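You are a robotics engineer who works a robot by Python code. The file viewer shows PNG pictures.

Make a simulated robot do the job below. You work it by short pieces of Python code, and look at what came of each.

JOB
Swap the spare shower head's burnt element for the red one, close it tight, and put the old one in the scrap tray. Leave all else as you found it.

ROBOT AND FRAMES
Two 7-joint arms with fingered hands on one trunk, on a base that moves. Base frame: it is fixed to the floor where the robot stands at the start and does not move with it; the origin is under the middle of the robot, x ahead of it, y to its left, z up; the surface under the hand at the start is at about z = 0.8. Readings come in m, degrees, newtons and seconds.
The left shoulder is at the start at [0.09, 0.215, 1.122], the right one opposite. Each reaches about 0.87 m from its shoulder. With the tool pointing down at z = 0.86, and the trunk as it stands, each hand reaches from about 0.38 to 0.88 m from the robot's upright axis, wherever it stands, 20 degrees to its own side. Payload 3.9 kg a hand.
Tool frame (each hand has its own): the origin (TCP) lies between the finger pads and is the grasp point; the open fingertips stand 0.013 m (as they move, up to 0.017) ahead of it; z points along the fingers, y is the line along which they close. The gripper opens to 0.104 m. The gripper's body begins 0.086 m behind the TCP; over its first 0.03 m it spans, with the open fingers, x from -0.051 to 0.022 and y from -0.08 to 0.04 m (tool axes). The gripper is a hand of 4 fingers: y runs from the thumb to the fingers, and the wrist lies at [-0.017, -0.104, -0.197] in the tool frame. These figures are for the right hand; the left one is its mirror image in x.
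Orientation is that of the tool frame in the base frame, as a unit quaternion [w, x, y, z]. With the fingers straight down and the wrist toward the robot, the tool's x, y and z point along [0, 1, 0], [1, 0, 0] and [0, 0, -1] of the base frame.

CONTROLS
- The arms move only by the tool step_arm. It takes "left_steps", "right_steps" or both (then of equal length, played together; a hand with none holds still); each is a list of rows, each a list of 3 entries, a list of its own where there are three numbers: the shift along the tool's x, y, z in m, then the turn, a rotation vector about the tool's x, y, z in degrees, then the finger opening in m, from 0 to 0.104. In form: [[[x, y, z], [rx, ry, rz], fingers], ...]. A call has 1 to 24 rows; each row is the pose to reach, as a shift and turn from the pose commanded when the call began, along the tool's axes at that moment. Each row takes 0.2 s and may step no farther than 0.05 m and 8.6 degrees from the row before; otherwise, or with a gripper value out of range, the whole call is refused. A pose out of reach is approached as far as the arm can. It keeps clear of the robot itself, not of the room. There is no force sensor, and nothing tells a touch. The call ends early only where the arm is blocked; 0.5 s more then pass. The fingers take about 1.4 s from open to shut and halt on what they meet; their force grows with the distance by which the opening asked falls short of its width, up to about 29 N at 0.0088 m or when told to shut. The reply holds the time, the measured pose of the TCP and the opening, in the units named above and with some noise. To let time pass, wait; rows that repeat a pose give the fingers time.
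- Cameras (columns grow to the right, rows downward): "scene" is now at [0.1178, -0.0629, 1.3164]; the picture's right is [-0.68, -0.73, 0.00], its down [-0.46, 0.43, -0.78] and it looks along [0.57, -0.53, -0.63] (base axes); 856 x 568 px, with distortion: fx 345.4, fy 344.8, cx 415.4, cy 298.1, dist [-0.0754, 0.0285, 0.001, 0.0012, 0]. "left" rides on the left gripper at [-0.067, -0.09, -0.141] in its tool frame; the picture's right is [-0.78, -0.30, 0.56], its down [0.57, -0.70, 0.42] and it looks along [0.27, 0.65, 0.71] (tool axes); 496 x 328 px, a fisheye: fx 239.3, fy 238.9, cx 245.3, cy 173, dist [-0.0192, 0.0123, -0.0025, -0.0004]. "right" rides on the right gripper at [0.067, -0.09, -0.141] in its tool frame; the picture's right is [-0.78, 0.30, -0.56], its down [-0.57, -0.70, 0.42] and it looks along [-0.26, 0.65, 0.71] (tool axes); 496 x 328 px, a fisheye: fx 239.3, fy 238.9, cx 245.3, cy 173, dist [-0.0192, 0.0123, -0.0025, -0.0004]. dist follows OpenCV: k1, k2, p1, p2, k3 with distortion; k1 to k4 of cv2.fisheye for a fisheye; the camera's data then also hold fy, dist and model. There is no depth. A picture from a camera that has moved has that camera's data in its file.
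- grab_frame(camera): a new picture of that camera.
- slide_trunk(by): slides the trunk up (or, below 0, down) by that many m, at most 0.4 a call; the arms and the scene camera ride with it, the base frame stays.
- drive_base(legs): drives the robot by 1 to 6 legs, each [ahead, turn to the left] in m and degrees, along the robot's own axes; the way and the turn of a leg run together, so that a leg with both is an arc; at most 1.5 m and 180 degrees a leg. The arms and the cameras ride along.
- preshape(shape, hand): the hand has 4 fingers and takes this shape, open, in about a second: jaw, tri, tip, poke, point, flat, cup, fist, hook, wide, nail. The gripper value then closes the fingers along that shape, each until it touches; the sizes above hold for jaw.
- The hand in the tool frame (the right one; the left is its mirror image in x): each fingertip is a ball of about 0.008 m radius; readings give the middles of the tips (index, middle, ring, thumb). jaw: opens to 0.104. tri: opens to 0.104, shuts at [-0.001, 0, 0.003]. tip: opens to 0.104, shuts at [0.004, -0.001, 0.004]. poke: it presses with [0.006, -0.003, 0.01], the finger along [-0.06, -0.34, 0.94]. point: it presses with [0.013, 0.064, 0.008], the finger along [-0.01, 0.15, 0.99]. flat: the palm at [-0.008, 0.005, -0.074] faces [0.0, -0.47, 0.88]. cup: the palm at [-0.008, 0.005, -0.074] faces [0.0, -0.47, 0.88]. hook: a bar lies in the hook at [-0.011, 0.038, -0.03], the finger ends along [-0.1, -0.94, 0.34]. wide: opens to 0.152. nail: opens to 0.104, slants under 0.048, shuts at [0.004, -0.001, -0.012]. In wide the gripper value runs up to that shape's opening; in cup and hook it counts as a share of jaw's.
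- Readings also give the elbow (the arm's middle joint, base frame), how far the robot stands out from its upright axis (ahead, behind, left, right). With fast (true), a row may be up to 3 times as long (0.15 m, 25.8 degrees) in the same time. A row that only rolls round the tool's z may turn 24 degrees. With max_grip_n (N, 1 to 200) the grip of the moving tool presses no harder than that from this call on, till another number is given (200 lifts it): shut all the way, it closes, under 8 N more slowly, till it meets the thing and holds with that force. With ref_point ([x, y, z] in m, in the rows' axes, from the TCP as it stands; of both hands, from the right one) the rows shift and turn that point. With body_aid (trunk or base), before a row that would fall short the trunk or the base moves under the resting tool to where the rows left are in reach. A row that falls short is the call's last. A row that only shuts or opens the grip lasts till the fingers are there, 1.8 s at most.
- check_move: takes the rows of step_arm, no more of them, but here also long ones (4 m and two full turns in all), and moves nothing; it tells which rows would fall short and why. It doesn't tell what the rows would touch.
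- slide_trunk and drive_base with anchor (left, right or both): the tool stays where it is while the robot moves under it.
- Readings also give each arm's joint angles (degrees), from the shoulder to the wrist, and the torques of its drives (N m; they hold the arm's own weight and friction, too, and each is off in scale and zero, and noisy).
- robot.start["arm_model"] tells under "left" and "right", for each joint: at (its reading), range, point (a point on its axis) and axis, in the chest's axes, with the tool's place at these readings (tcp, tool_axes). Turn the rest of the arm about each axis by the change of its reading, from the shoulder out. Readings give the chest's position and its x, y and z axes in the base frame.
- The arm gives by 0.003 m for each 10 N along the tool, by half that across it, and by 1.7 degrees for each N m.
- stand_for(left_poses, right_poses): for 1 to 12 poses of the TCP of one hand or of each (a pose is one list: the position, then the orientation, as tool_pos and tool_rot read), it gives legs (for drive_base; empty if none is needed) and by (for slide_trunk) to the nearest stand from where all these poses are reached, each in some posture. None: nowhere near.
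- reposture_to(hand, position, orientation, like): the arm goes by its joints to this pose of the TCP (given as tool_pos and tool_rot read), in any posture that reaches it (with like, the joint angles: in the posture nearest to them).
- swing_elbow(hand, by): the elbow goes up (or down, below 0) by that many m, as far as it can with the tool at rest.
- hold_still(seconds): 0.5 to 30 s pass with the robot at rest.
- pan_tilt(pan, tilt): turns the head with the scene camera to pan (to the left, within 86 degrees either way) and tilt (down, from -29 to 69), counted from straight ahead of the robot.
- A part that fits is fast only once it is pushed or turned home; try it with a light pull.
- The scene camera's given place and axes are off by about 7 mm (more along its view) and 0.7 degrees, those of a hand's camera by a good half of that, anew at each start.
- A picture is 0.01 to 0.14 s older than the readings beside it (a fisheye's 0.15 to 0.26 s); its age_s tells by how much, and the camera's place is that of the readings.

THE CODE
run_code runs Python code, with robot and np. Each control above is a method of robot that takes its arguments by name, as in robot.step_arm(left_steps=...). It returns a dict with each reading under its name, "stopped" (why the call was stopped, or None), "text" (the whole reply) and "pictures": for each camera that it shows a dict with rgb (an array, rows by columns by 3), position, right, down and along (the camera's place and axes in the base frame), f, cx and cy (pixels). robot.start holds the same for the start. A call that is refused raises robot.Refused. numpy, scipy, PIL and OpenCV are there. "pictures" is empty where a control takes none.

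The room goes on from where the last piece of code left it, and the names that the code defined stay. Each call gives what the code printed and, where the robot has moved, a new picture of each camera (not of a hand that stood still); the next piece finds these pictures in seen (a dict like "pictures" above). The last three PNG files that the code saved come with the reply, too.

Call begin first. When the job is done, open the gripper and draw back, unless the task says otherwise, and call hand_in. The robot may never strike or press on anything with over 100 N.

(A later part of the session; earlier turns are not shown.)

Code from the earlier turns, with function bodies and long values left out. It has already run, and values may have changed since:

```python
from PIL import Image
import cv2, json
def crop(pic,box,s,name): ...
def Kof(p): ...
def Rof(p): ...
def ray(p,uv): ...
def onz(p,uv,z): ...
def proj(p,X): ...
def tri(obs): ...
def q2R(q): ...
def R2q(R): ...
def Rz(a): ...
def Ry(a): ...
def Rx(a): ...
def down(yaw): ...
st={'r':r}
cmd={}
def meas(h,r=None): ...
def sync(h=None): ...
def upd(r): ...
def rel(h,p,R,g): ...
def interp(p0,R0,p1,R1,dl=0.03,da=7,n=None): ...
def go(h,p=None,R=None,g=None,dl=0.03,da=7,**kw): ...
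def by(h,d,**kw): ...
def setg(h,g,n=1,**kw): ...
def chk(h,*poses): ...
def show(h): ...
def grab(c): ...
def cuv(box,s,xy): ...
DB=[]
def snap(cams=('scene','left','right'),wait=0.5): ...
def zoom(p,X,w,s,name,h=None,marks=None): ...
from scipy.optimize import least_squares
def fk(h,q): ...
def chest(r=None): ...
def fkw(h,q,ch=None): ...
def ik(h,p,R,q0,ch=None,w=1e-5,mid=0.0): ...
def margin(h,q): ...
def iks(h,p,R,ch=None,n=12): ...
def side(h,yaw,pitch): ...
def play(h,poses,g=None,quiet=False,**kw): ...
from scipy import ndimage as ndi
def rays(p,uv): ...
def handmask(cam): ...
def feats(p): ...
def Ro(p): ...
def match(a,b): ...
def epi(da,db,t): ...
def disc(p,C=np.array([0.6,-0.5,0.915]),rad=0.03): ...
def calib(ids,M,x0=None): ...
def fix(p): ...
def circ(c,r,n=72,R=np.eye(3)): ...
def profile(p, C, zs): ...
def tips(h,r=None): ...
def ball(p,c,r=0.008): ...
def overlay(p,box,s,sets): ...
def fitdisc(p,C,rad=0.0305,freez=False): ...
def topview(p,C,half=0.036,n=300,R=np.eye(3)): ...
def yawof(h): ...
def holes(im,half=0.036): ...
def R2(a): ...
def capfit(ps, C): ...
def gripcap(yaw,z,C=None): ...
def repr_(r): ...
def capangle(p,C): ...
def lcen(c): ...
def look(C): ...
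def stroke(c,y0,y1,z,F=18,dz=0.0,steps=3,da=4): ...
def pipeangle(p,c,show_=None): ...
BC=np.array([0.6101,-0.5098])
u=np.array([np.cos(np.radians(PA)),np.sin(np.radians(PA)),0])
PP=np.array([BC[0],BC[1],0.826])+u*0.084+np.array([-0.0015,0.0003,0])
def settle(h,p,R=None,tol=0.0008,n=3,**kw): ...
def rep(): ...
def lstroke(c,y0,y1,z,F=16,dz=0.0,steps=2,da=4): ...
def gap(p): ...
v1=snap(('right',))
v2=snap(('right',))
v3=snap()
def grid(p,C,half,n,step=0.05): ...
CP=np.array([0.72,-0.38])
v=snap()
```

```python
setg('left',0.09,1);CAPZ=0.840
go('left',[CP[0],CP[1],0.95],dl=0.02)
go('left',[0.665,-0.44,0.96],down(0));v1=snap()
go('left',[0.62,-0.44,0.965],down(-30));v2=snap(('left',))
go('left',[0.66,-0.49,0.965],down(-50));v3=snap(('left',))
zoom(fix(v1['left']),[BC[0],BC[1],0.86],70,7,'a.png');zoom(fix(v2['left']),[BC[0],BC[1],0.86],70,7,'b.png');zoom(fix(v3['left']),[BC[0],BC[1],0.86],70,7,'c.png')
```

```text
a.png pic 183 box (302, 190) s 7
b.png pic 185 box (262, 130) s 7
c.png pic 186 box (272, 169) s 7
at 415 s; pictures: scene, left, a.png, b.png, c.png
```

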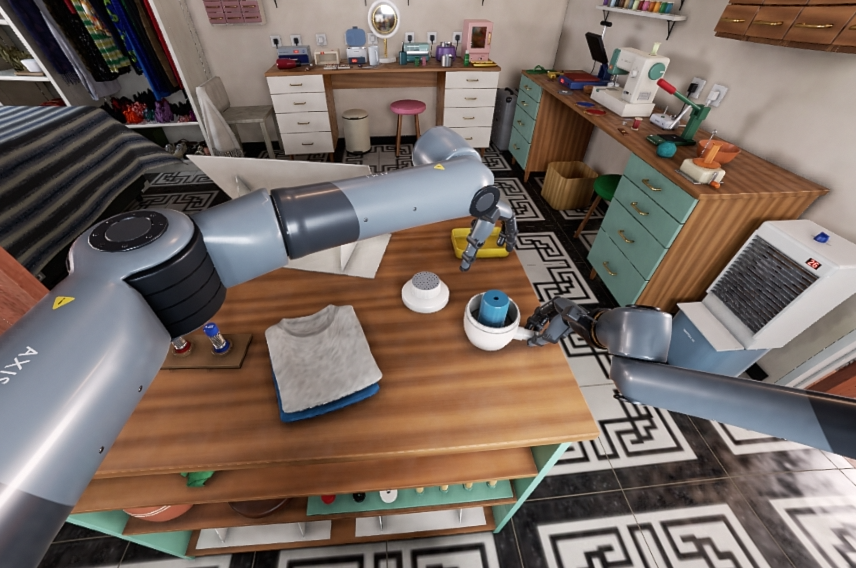

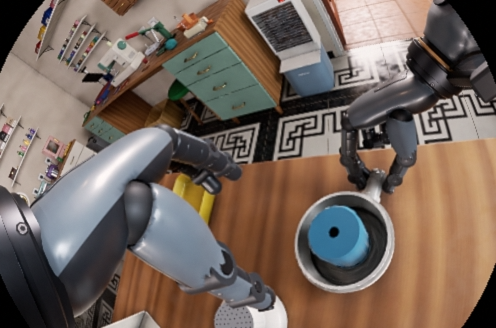

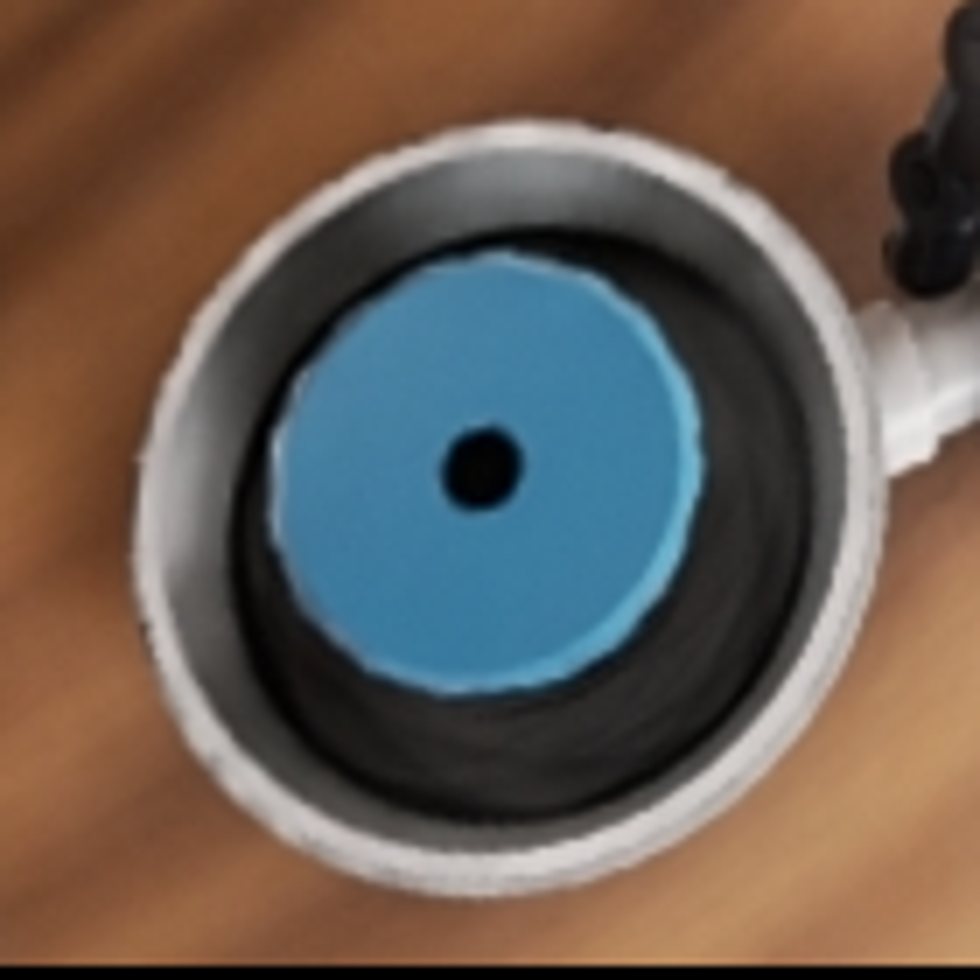

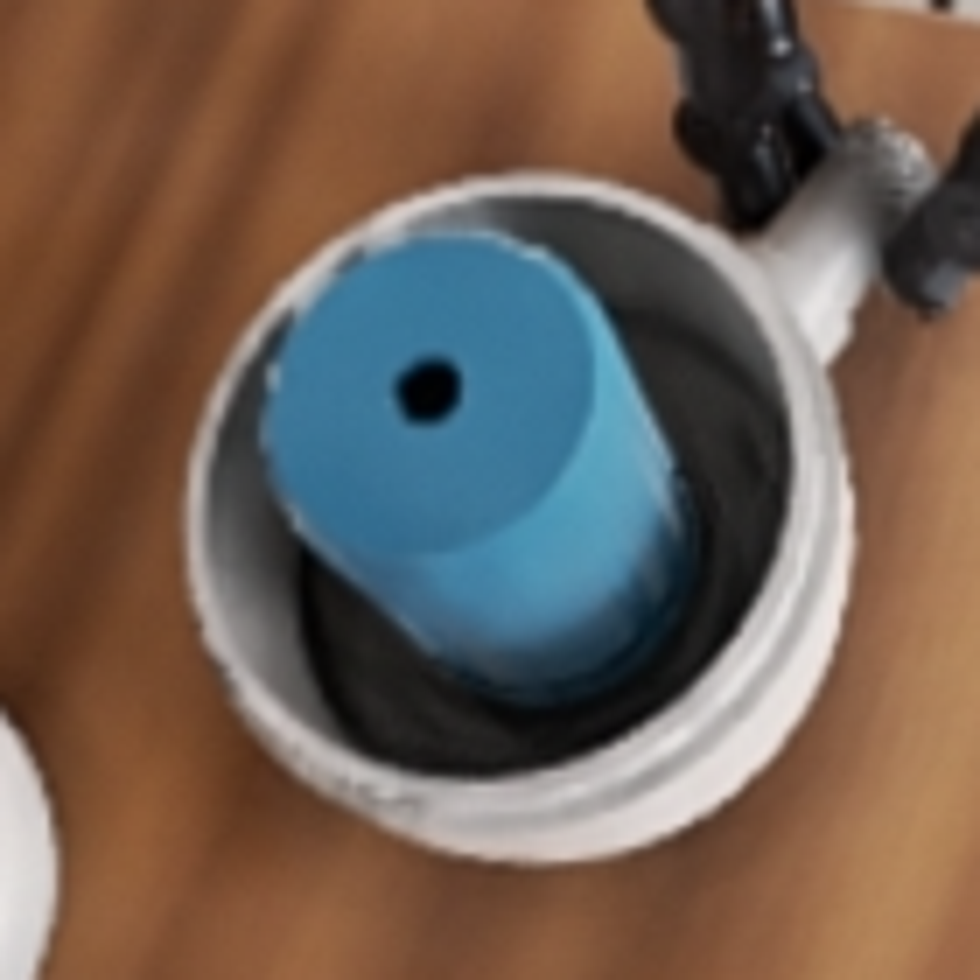

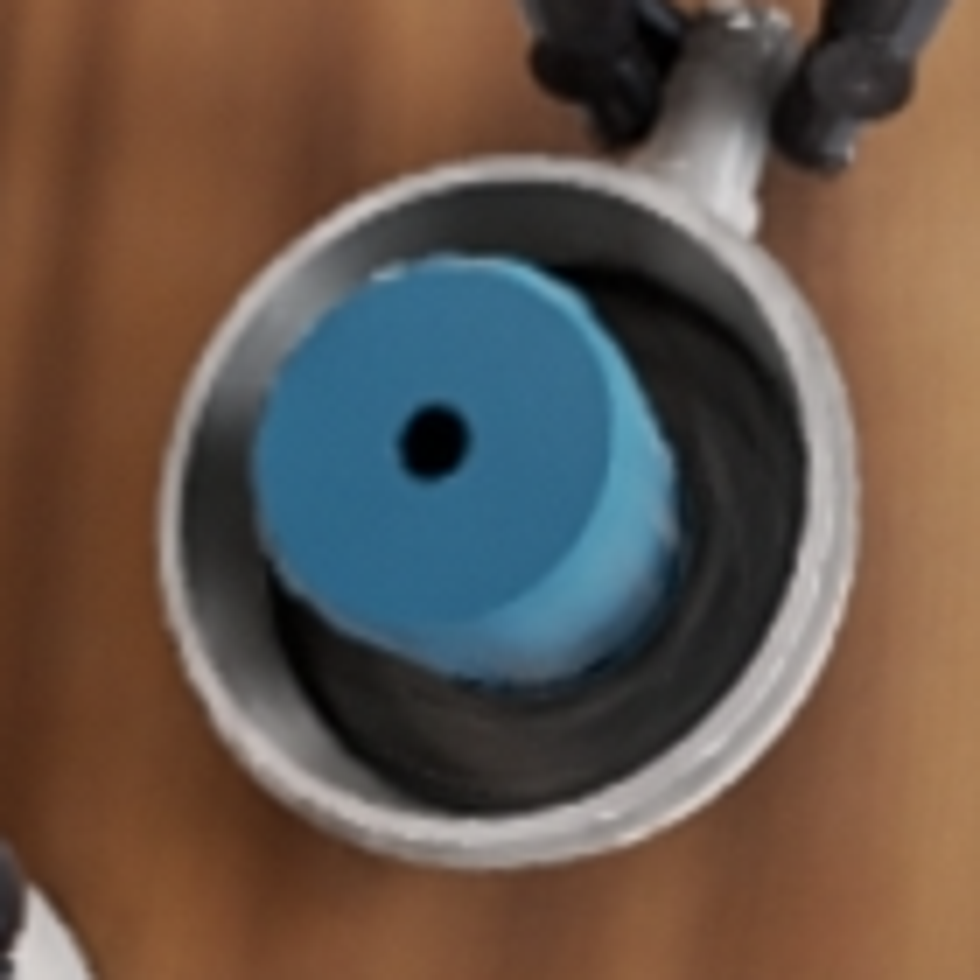

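```python
def fitcirc(obs,x0):
    # obs: list of (picture, pixel list); fits centre x,y,z and radius of a level circle
    Ds=[(np.array(fix(p)['position']),rays(p,uv)@Ro(fix(p)).T) for p,uv in obs]
    def f(x):
        out=[]
        for o,D in Ds:
            s=(x[2]-o[2])/D[:,2];Xx=o+D*s[:,None];out.append((np.hypot(Xx[:,0]-x[0],Xx[:,1]-x[1])-x[3])*1000)
        return np.concatenate(out)
    s=least_squares(f,np.array(x0,float),x_scale=0.001);return s.x,round(float(np.abs(s.fun).mean()),2)
def U(box,s,L): return [cuv(box,s,xy) for xy in L]
a_,b_,c_=(302,190),(262,130),(272,169)
CT=tri([(fix(v1['left']),cuv(a_,7,(482,469))),(fix(v2['left']),cuv(b_,7,(428,390))),(fix(v3['left']),cuv(c_,7,(434,441))),(fix(DB[175]),cuv((50,70),6,(447,249)))]);print('cup top',CT)
print('cup',fitcirc([(v1['left'],U(a_,7,[(272,480),(500,253),(703,465),(470,695),(345,330),(625,635)]))],[0.61,-0.51,0.905,0.024]))
print(onz(fix(v1['left']),cuv(a_,7,(272,480)),CT[0][2]-0.003),onz(fix(v1['left']),cuv(a_,7,(703,465)),CT[0][2]-0.003))
print('rim inner',fitcirc([(v1['left'],U(a_,7,[(160,540),(530,145),(848,480),(480,855),(250,280),(750,735)])),(v2['left'],U(b_,7,[(205,510),(530,195),(793,450),(470,778)])),(v3['left'],U(c_,7,[(182,510),(520,180),(807,490),(490,820)])),(DB[175],U((50,70),6,[(155,600),(400,805),(900,430),(720,252),(750,690)]))],[0.61,-0.51,0.875,0.047]))
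print('floor',fitcirc([(v1['left'],U(a_,7,[(230,560),(560,228),(812,500),(500,822)])),(v2['left'],U(b_,7,[(302,600),(335,735),(650,312),(770,385)])),(v3['left'],U(c_,7,[(272,600),(350,755),(600,268),(770,380)])),(DB[175],U((50,70),6,[(285,730),(325,630),(760,478),(860,540)]))],[0.61,-0.51,0.83,0.047]))
```

```text
cup top (array([ 0.6076, -0.5094,  0.9058]), [0.0011, 0.0005, 0.0012, 0.0004])
cup (array([ 0.5801, -0.5134,  1.0976,  0.    ]), 0.0)
[ 0.6204 -0.4888  0.9028] [ 0.5941 -0.532   0.9028]
rim inner (array([ 0.6078, -0.5094,  0.875 ,  0.0462]), 0.62)
floor (array([ 0.6084, -0.5096,  0.833 ,  0.0462]), 0.82)
at 415 s; pictures: none, as the robot has not moved
```

```python
BC=np.array([0.608,-0.5095])
go('left',[BC[0],BC[1],0.95],down(-50),g=0.078)
print(settle('left',[BC[0],BC[1],0.897],dl=0.012))
setg('left',0.04,1,max_grip_n=7);setg('left',0.03,2,max_grip_n=18);rep();print(st['r']['left_fingertips'])
CUPGRIP=meas('left');v0=snap()
T=[v0['right']]
for dz in (0.002,0.004,0.006):
    go('left',[BC[0],BC[1],0.897+dz]);rep();T.append(snap(('right',))['right'])
Image.fromarray(np.hstack([overlay(w,(50,50,270,260),2,[]) for w in (T[0],T[2],T[3])])).save('a.png')
```

```text
[0.     0.0003 0.001 ]
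L [ 0.6082 -0.5094  0.8979] err [ 0.8 -0.  -0.2] yaw -50.0 [-0.   0.1 -0. ] g 0.0415 [24.96, 5.11, 14.13, 1.58, -1.54, 0.36, 0.1] | R [ 0.4 -0.9  0.8] [ 0.  -0.1 -0.2] 0.0143
[[-0.0086, 0.0291, 0.0042], [0.0106, 0.0295, 0.0037], [0.0299, -0.0061, -0.0633], [0.0008, -0.0297, 0.0034]]
L [ 0.6083 -0.5095  0.898 ] err [ 0.3  0.  -1. ] yaw -50.0 [-0.   0.1 -0. ] g 0.0411 [26.59, 4.43, 15.22, 1.19, -1.72, 0.38, 0.07] | R [ 0.4 -0.9  0.8] [ 0.  -0.1 -0.2] 0.0143
L [ 0.609  -0.5103  0.8993] err [ 1.  -0.8 -1.7] yaw -50.0 [ 0.1  0.1 -0. ] g 0.0408 [29.52, 5.12, 17.66, 0.92, -2.28, 0.69, 0.06] | R [ 0.7 -0.8  0.6] [ 0.  -0.1 -0.2] 0.0143
L [ 0.6087 -0.5106  0.9008] err [ 0.7 -1.1 -2.2] yaw -50.0 [ 0.1  0.1 -0. ] g 0.0407 [30.49, 6.44, 17.71, 0.56, -2.56, 0.66, 0.12] | R [-0.1 -0.3  1.4] [ 0.1 -0.2 -0.2] 0.0143
at 424 s; pictures: scene, left, a.png
```

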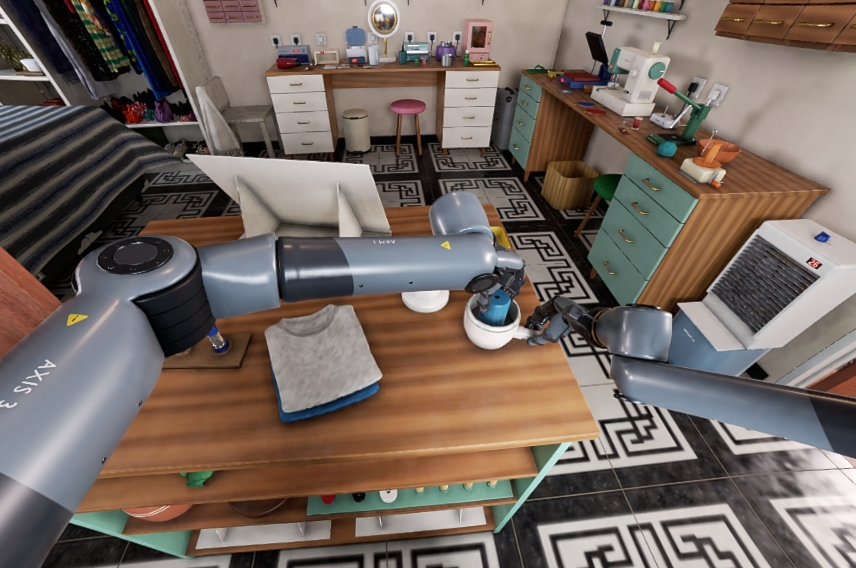

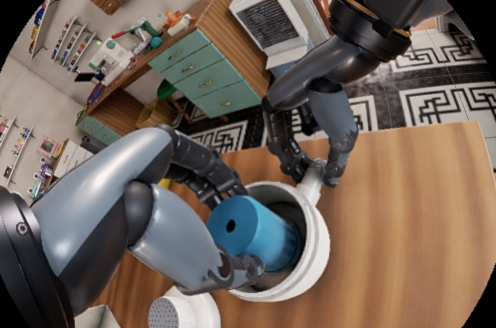

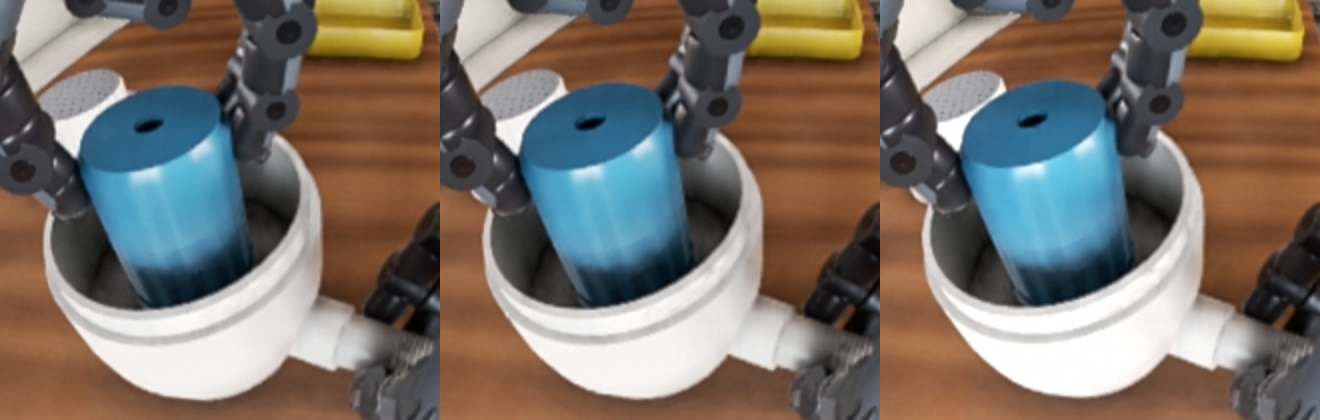

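```python
go('left',[BC[0],BC[1],0.899]);rep()
T=[]
for a in (-46,-42,-36,-28,-20):
    go('left',R=down(a),da=2.5);rep()
    if yawof('left')-a<-1.3: break
w=snap(('right','left'));T.append(w['right'])
go('left',[BC[0],BC[1],0.903]);rep();w=snap(('right','left'));T.append(w['right'])
Image.fromarray(np.hstack([overlay(w,(50,50,270,260),3,[]) for w in T])).save('a.png')
```

```text
L [ 0.6078 -0.5097  0.8979] err [-0.2 -0.2 -1.1] yaw -50.0 [ 0.  0. -0.] g 0.0407 [27.03, 5.62, 15.79, 1.53, -2.25, 0.67, 0.18] | R [-0.4 -0.7  0.9] [ 0.  -0.1 -0.2] 0.0143
L [ 0.6061 -0.5088  0.8975] err [-1.9  0.7 -1.5] yaw -46.6 [-0.   0.1 -0.6] g 0.0405 [26.76, 6.49, 15.41, 0.62, -2.55, 0.34, 0.29] | R [ 1.5 -1.5  1.2] [-0.  -0.3 -0.1] 0.0143
L [ 0.6064 -0.5086  0.8979] err [-1.6  0.9 -1.1] yaw -43.1 [-0.2  0.3 -1.1] g 0.0404 [26.69, 7.02, 15.2, -0.31, -2.86, 0.2, 0.37] | R [ 1.  -1.6  1.6] [ 0.  -0.3 -0.1] 0.0147
L [ 0.6056 -0.5087  0.8979] err [-2.4  0.8 -1.1] yaw -37.3 [-0.2  0.2 -1.3] g 0.0404 [25.06, 6.96, 14.79, -0.44, -2.79, 0.16, 0.65] | R [ 1.3 -1.9  1.3] [-0.1 -0.1  0.2] 0.0154
L [ 0.6061 -0.5121  0.8988] err [-1.9 -2.6 -0.2] yaw -29.2 [-0.   0.3 -1.2] g 0.0403 [24.87, 6.9, 14.7, -0.23, -2.93, 0.01, 0.69] | R [ 1.3 -2.   1.5] [-0.1 -0.1  0.2] 0.0152
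L [ 0.6069 -0.5103  0.8985] err [-1.1 -0.8 -0.5] yaw -21.8 [ 0.2  0.4 -1.8] g 0.0404 [24.77, 8.74, 13.4, -1.39, -3.0, -0.32, 0.67] | R [ 1.4 -0.4  2.1] [ 0.1 -0.3  0.2] 0.0157
L [ 0.6055 -0.5093  0.9002] err [-2.5  0.2 -2.8] yaw -21.6 [ 0.2  0.7 -1.6] g 0.0403 [28.84, 8.22, 16.78, -1.68, -3.6, -0.15, 0.56] | R [ 0.  -0.3  1.9] [ 0.1 -0.1  0.2] 0.0157
at 431 s; pictures: scene, left, a.png
```

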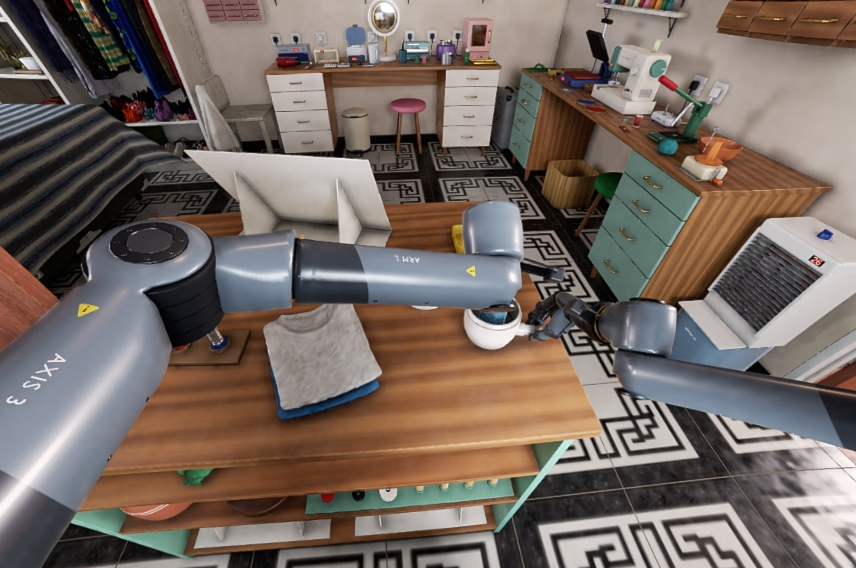

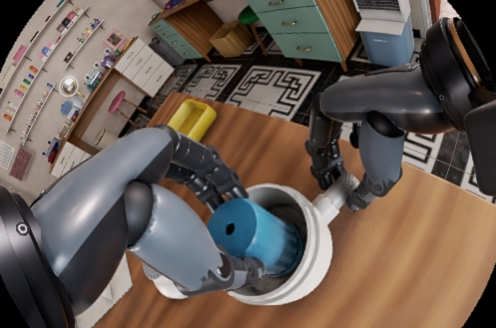

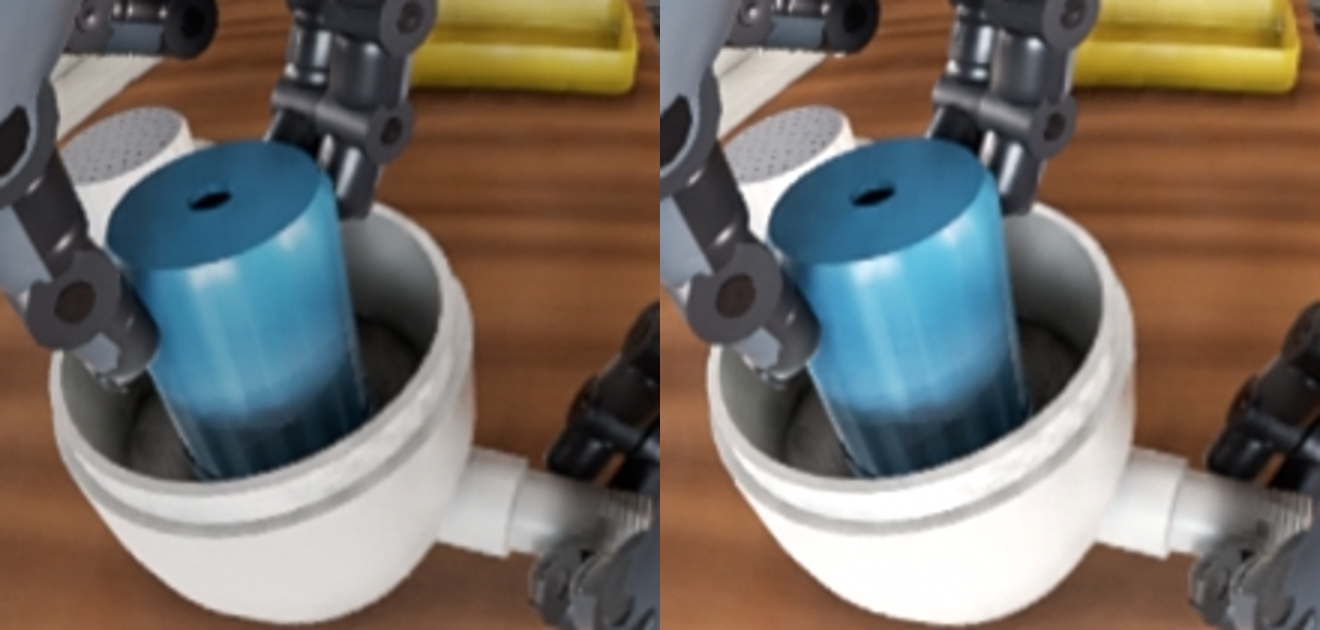

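```python
go('left',[BC[0],BC[1],0.898],down(-24),da=2.5);rep()
go('left',R=down(-31),da=2.5);rep()
setg('left',0.078,1);rep()
setg('right',0.03,1);settle('right',PP+[0,0,0.0005]);setg('right',0.012,1,max_grip_n=6);setg('right',0.005,2,max_grip_n=200);print(tips('right'))
go('left',[BC[0],BC[1],0.90],down(-88),da=8)
def hole(p,C):
    f=fix(p);uv=proj(f,C)[0];x0,y0=int(uv[0]-16),int(uv[1]-16);g=p['rgb'][y0:y0+33,x0:x0+33].astype(float)[...,2]
    lab,n=ndi.label(g<0.5*np.median(g));best=None
    for l in range(1,n+1):
        m=lab==l
        if m[0].any() or m[-1].any() or m[:,0].any() or m[:,-1].any() or m.sum()<5: continue
        cy,cx=ndi.center_of_mass(m);d=np.hypot(cx-16,cy-16)
        if best is None or d<best[0]: best=(d,(x0+cx,y0+cy))
    return f,best[1]
v=snap();ct=tri([hole(v['left'],CT[0]),hole(v['right'],CT[0])]);print(ct)
Image.fromarray(overlay(v['right'],(50,50,270,260),3,[])).save('a.png')
```

```text
L [ 0.606  -0.5096  0.8994] err [-2.  -0.1  1.4] yaw -25.1 [ 0.3  0.2 -1.1] g 0.0405 [24.17, 7.35, 13.5, -0.62, -2.71, -0.06, 0.53] | R [-1.1 -0.3  0.7] [ 0.  -0.2  0.2] 0.0158
L [ 0.6082 -0.5088  0.8981] err [0.2 0.7 0.1] yaw -31.4 [-0.  -0.2 -0.4] g 0.0399 [24.98, 5.11, 14.74, 0.25, -2.14, 0.38, 0.28] | R [-0.6  0.3  1.3] [ 0.1 -0.1  0.2] 0.0156
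L [ 0.6084 -0.5091  0.8981] err [0.4 0.4 0.1] yaw -31.2 [ 0.1 -0.1 -0.2] g 0.0795 [24.56, 4.52, 14.19, 1.05, -1.94, 0.33, 0.12] | R [-0.3  0.1  1.2] [ 0.  -0.1 -0.1] 0.0146
[[ 0.6075 -0.587   0.8276]
 [ 0.603  -0.6027  0.8189]
 [ 0.5706 -0.6466  0.8671]
 [ 0.5746 -0.5864  0.8253]]
(array([ 0.6116, -0.5094,  0.9048]), [0.0003, 0.0003])
at 441 s; pictures: scene, left, a.png
```

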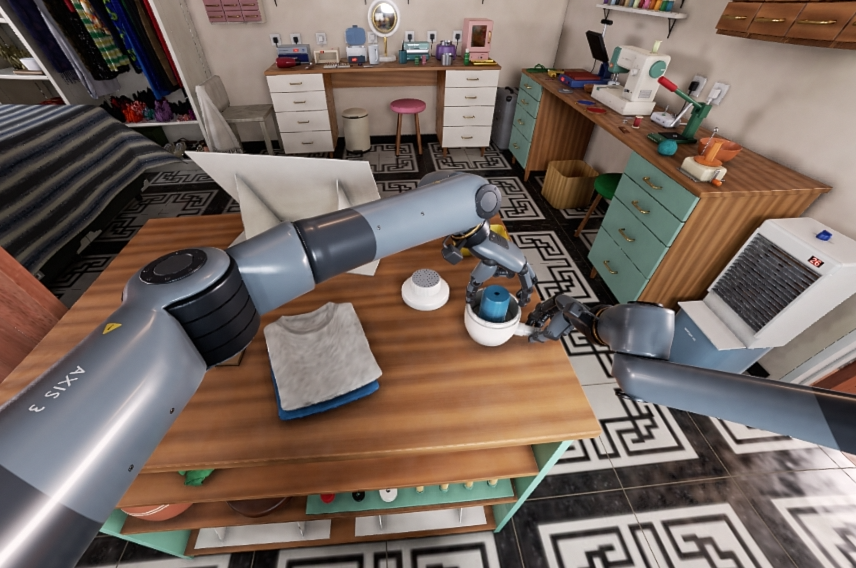

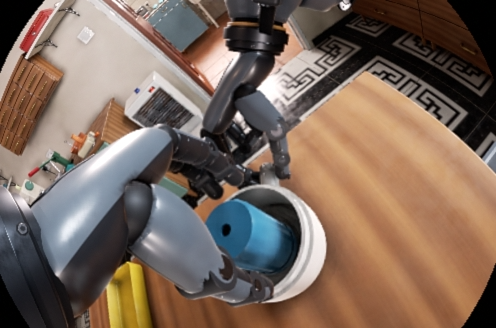

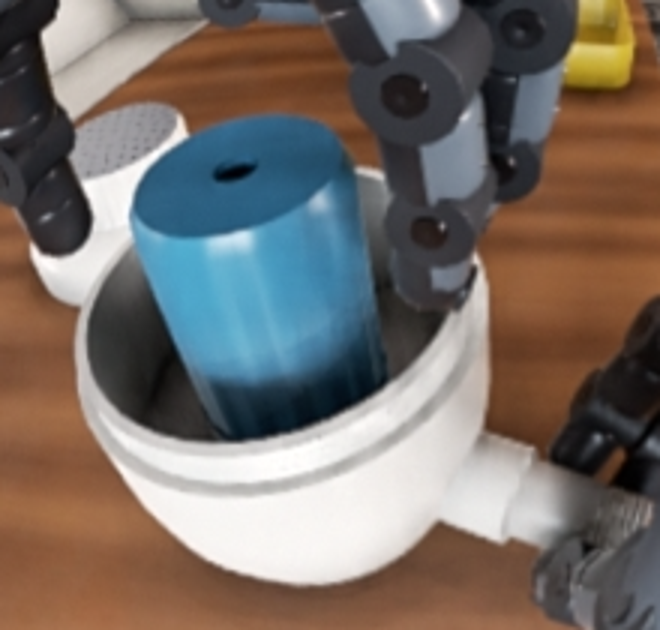

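```python
BC=ct[0][:2].copy()
print(settle('left',[BC[0],BC[1],0.895],dl=0.005))
setg('left',0.04,1,max_grip_n=7);setg('left',0.03,2,max_grip_n=200);rep()
def track(a,b,box):
    A=a['rgb'].astype(np.float32).mean(2);B=b['rgb'].astype(np.float32).mean(2);x0,y0,x1,y1=box;m=18
    t=cv2.resize(A[y0:y1,x0:x1],None,fx=4,fy=4,interpolation=cv2.INTER_CUBIC);s=cv2.resize(B[y0-m:y1+m,x0-m:x1+m],None,fx=4,fy=4,interpolation=cv2.INTER_CUBIC)
    _,mv,_,ml=cv2.minMaxLoc(cv2.matchTemplate(s,t,cv2.TM_CCOEFF_NORMED));return np.array(ml)/4-m
w0=snap(('right',))['right'];T=[w0];p0=cmd['left'][0].copy()
for k in range(1,7):
    go('left',p0+np.array([0,0,0.002*k])-u*0.0006*k);rep();w=snap(('right',),0)['right'];T.append(w)
    dc,db=track(w0,w,(115,98,142,118)),track(w0,w,(80,175,150,220));print('  cup',dc,'rim',db,st['r']['right_joint torques'])
    if dc[1]-db[1]*1.5<-3 or db[1]<-8: break
Image.fromarray(np.hstack([overlay(w,(50,50,270,260),3,[]) for w in (T[0],T[-1])])).save('a.png')
```

```text
[ 0.0005 -0.0004 -0.0009]
L [ 0.6121 -0.5098  0.8941] err [ 1.  -0.8 -1.5] yaw -87.8 [-0.2 -0.1  0.2] g 0.0368 [27.6, 4.94, 12.22, 2.42, -0.99, 0.43, 0.13] | R [-0.1  0.1  0.6] [ 0.1 -0.  -0.2] 0.0159
L [ 0.6125 -0.5082  0.8964] err [ 1.2  0.2 -1.2] yaw -87.7 [-0.2 -0.   0.3] g 0.0373 [30.97, 5.63, 14.27, 2.19, -1.09, 0.4, 0.13] | R [0.7 0.5 0.1] [ 0.1 -0.1 -0. ] 0.0159
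  cup [-0.25  0.  ] rim [-0.75 -0.25] [8.64, 10.79, 6.65, 0.38, -0.51, -0.32, -0.18]
L [ 0.6121 -0.5079  0.8982] err [ 0.7 -0.1 -1.4] yaw -88.2 [-0.1  0.1 -0.2] g 0.0373 [31.63, 6.23, 14.7, 1.96, -1.12, 0.37, 0.18] | R [0.8 0.5 0.5] [ 0.1 -0.1 -0. ] 0.0159
  cup [-0.75  0.  ] rim [-0.75  0.25] [7.66, 11.15, 6.69, 0.11, -0.5, -0.51, -0.12]
L [ 0.6115 -0.5083  0.8988] err [-0.  -1.  -2.8] yaw -88.2 [-0.   0.1 -0.2] g 0.0372 [32.12, 6.88, 15.1, 2.2, -1.16, 0.36, 0.16] | R [0.  0.3 2. ] [ 0.3 -0.3  0.1] 0.0159
  cup [-0.5 -0.5] rim [-1.  0.] [6.81, 11.38, 6.04, -0.27, -0.47, -0.8, -0.2]
L [ 0.6132 -0.5068  0.9041] err [ 1.5 -0.1  0.5] yaw -88.2 [-0.1 -0.  -0.2] g 0.0372 [26.31, 5.52, 12.16, 2.45, -0.85, 0.29, 0.03] | R [ 0.1 -0.3 -0.5] [-0.  -0.2 -0.2] 0.0157
  cup [-3.75 -9.5 ] rim [-0.75  0.75] [9.26, 10.04, 8.45, 1.15, -0.83, 0.1, -0.01]
at 448 s; pictures: scene, left, a.png
```

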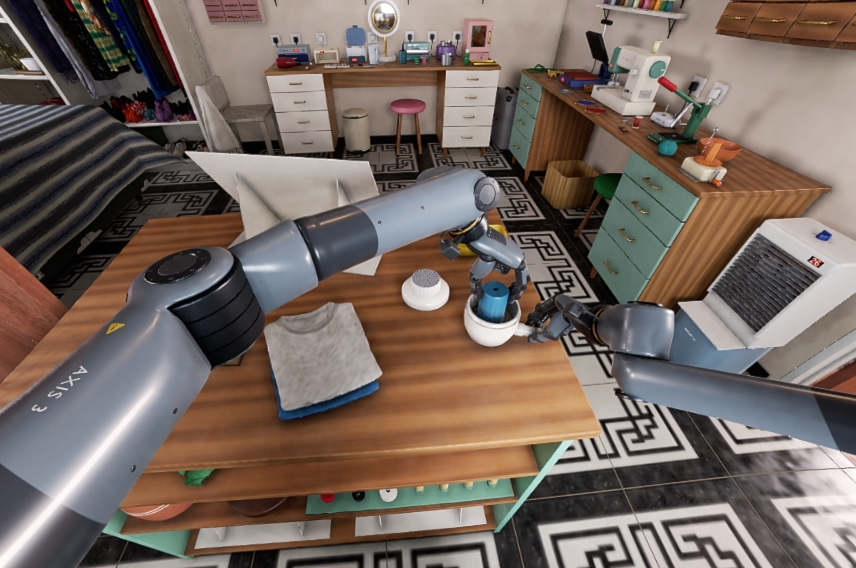

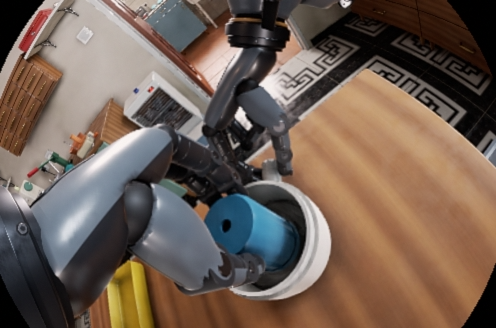

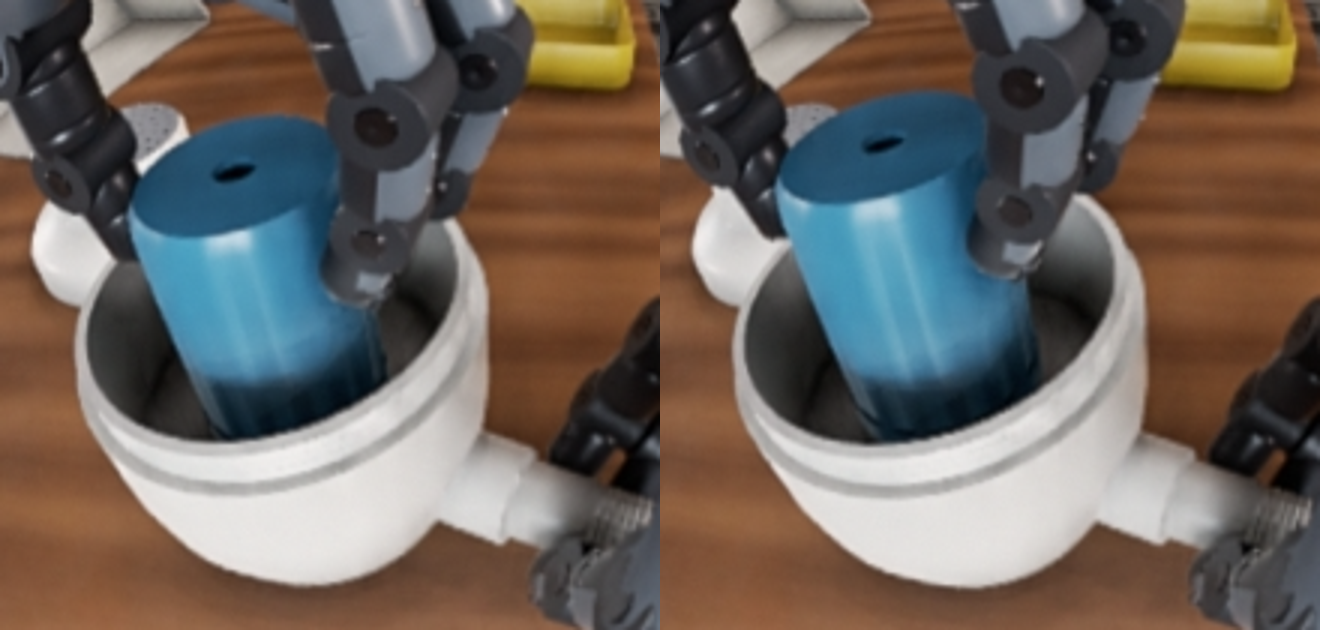

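```python
setg('left',0.03,1,max_grip_n=16)
go('left',[BC[0],BC[1],0.915],dl=0.004);rep()
go('left',[BC[0],BC[1],0.945],dl=0.006);rep();w1=snap(('right',))
go('left',[BC[0],BC[1],0.99],dl=0.008);rep();v=snap()
Image.fromarray(np.hstack([overlay(w['right'],(40,0,260,270),3,[]) for w in (w1,v)])).save('a.png')
```

```text
L [ 0.6125 -0.5086  0.9159] err [0.9 0.8 0.9] yaw -88.2 [-0.1 -0.  -0.2] g 0.0398 [26.75, 4.47, 12.26, 2.47, -0.79, 0.47, 0.09] | R [ 0.4 -0.3 -0.2] [ 0.  -0.1 -0.2] 0.0157
L [ 0.6127 -0.5094  0.945 ] err [1.1 0.  0. ] yaw -88.2 [-0.1 -0.  -0.2] g 0.0398 [27.64, 4.86, 12.56, 2.11, -0.74, 0.4, 0.13] | R [ 0.3 -0.2 -0.2] [-0.1 -0.  -0.1] 0.0157
L [ 0.6116 -0.5084  0.9897] err [ 0.   1.  -0.3] yaw -88.2 [-0.1 -0.  -0.2] g 0.0398 [27.72, 5.24, 12.58, 1.89, -0.89, 0.45, 0.12] | R [ 0.3 -0.3 -0.3] [-0.1 -0.  -0.1] 0.0157
at 454 s; pictures: scene, left, a.png
```

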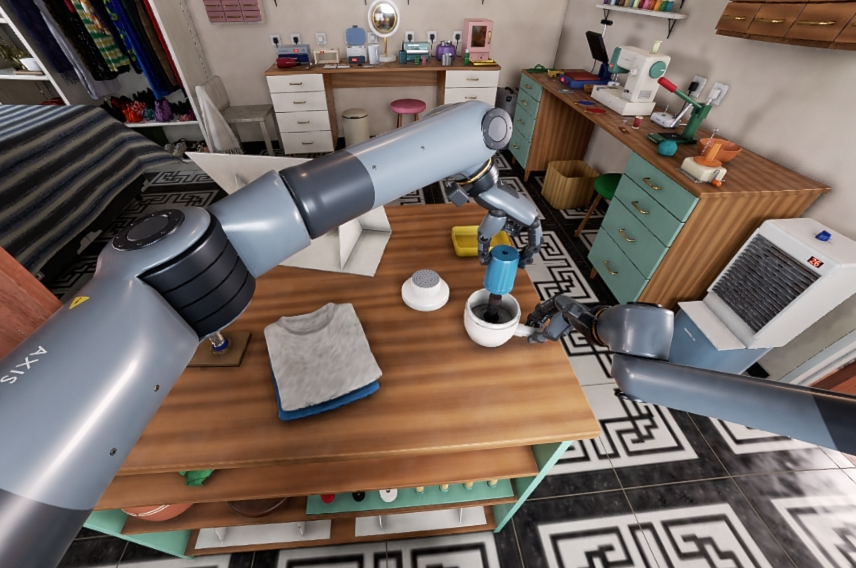

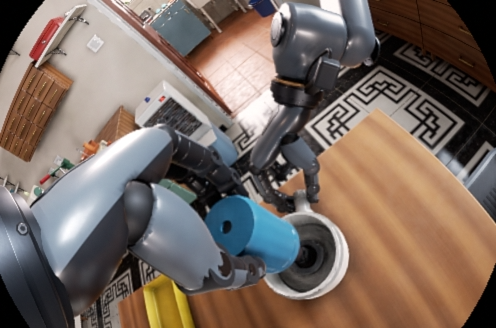

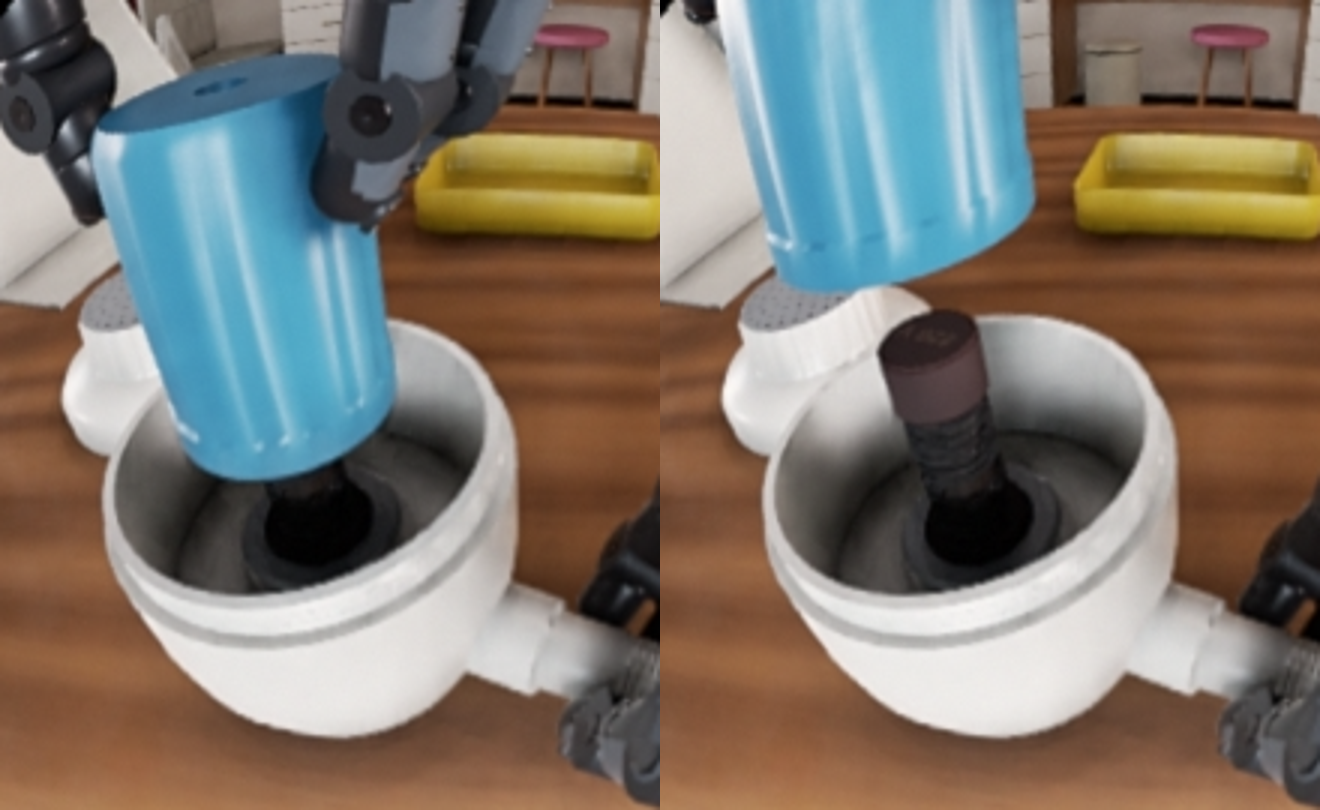

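```python
UP=np.array([0.595,-0.355])
go('left',[BC[0],BC[1],1.0]);go('left',[UP[0],UP[1],1.0],down(-30),dl=0.02);go('left',[UP[0],UP[1],0.875],dl=0.02);rep()
for zz in (0.866,0.862,0.860,0.858):
    go('left',[UP[0],UP[1],zz],dl=0.004);rep()
v=snap();zoom(fix(v['scene']),[UP[0],UP[1],0.84],50,8,'a.png')
```

```text
L [ 0.5977 -0.3532  0.8732] err [ 2.7  1.8 -1.8] yaw -29.9 [0.4 0.1 0.1] g 0.0409 [24.24, 4.24, 15.06, 1.86, -1.99, 0.4, 0.16] | R [ 0.3 -0.2 -0.2] [-0.1 -0.  -0.1] 0.0157
L [ 0.5964 -0.3547  0.865 ] err [ 1.4  0.3 -1. ] yaw -29.9 [0.4 0.1 0.1] g 0.0409 [25.1, 4.55, 15.21, 1.7, -1.75, 0.32, 0.14] | R [ 0.5 -0.3 -0.3] [-0.   0.  -0.2] 0.0155
L [ 0.5955 -0.3555  0.8619] err [ 0.5 -0.5 -0.1] yaw -29.9 [0.4 0.1 0.1] g 0.0409 [23.99, 3.94, 14.84, 1.48, -1.93, 0.36, 0.1] | R [ 0.5 -0.3 -0.3] [-0.   0.  -0.2] 0.0155
L [ 0.5958 -0.353   0.8609] err [0.8 2.  0.9] yaw -29.9 [0.4 0.1 0.1] g 0.0406 [23.88, 4.61, 15.05, 1.87, -1.82, 0.35, 0.13] | R [ 0.5 -0.3 -0.3] [-0.   0.  -0.2] 0.0155
L [ 0.5948 -0.3541  0.8604] err [-0.2  0.9  2.4] yaw -29.9 [0.4 0.1 0.1] g 0.041 [22.35, 4.25, 13.74, 2.1, -1.63, 0.2, 0.12] | R [ 0.3 -0.2 -0.2] [-0.   0.  -0.2] 0.0155
a.png pic 209 box (362, 271) s 8
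at 462 s; pictures: scene, left, a.png
```

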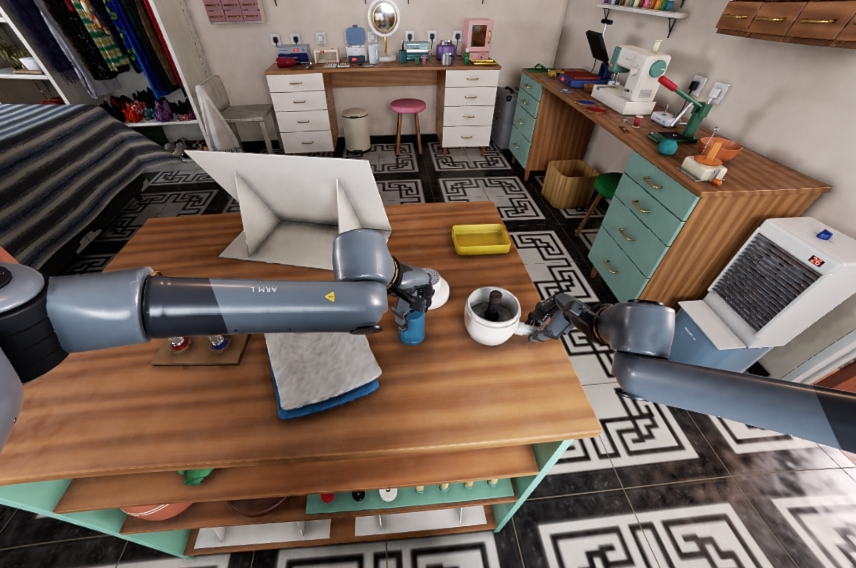

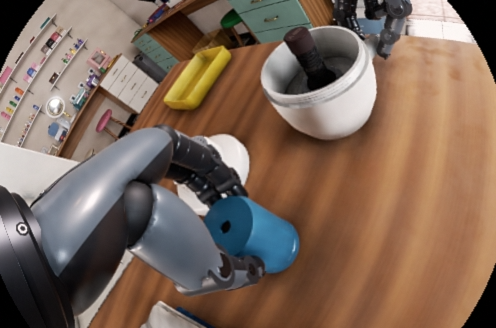

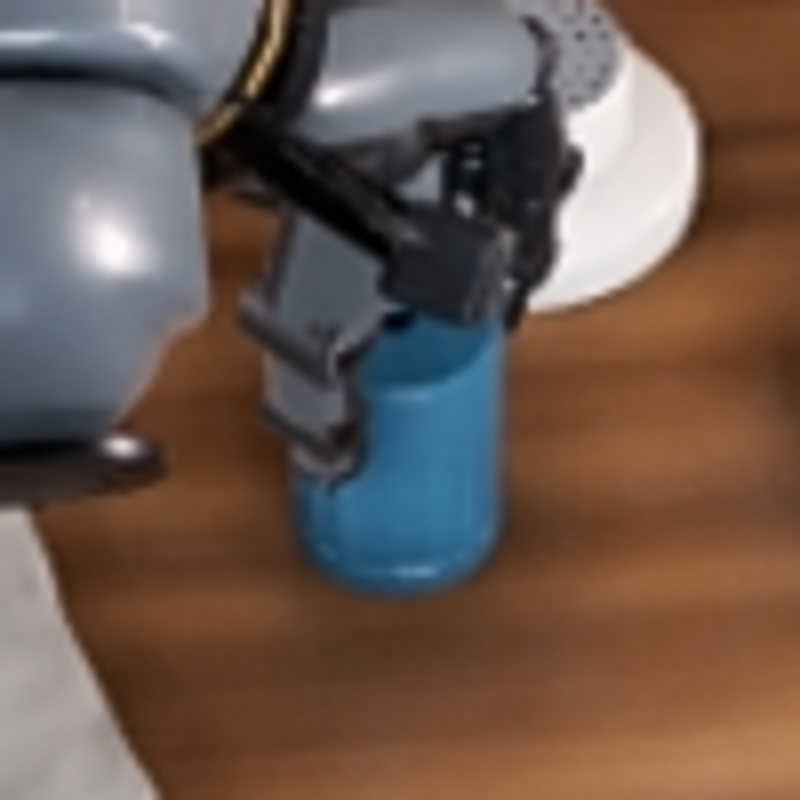

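```python
go('left',[UP[0],UP[1],0.860]);setg('left',0.03,1,max_grip_n=6);setg('left',0.078,1)
go('left',[UP[0],UP[1],0.95],dl=0.015)
go('left',[0.655,-0.445,0.94],down(0));v1=snap()
go('left',[0.62,-0.45,0.94],down(-30));v2=snap(('left',))
def zoomg(p,Xp,w,s,name,gam=0.55,marks=None):
    q=dict(fix(p));q['rgb']=(255*(q['rgb']/255.)**gam).astype(np.uint8);return zoom(q,Xp,w,s,name,marks=marks)
a_=zoomg(v1['left'],[BC[0],BC[1],0.86],55,9,'a.png');b_=zoomg(v2['left'],[BC[0],BC[1],0.86],55,9,'b.png');c_=zoomg(v1['right'],[BC[0],BC[1],0.865],55,9,'c.png')
```

```text
a.png pic 213 box (308, 193) s 9
b.png pic 215 box (264, 144) s 9
c.png pic 214 box (83, 97) s 9
at 471 s; pictures: scene, left, a.png, b.png, c.png
```

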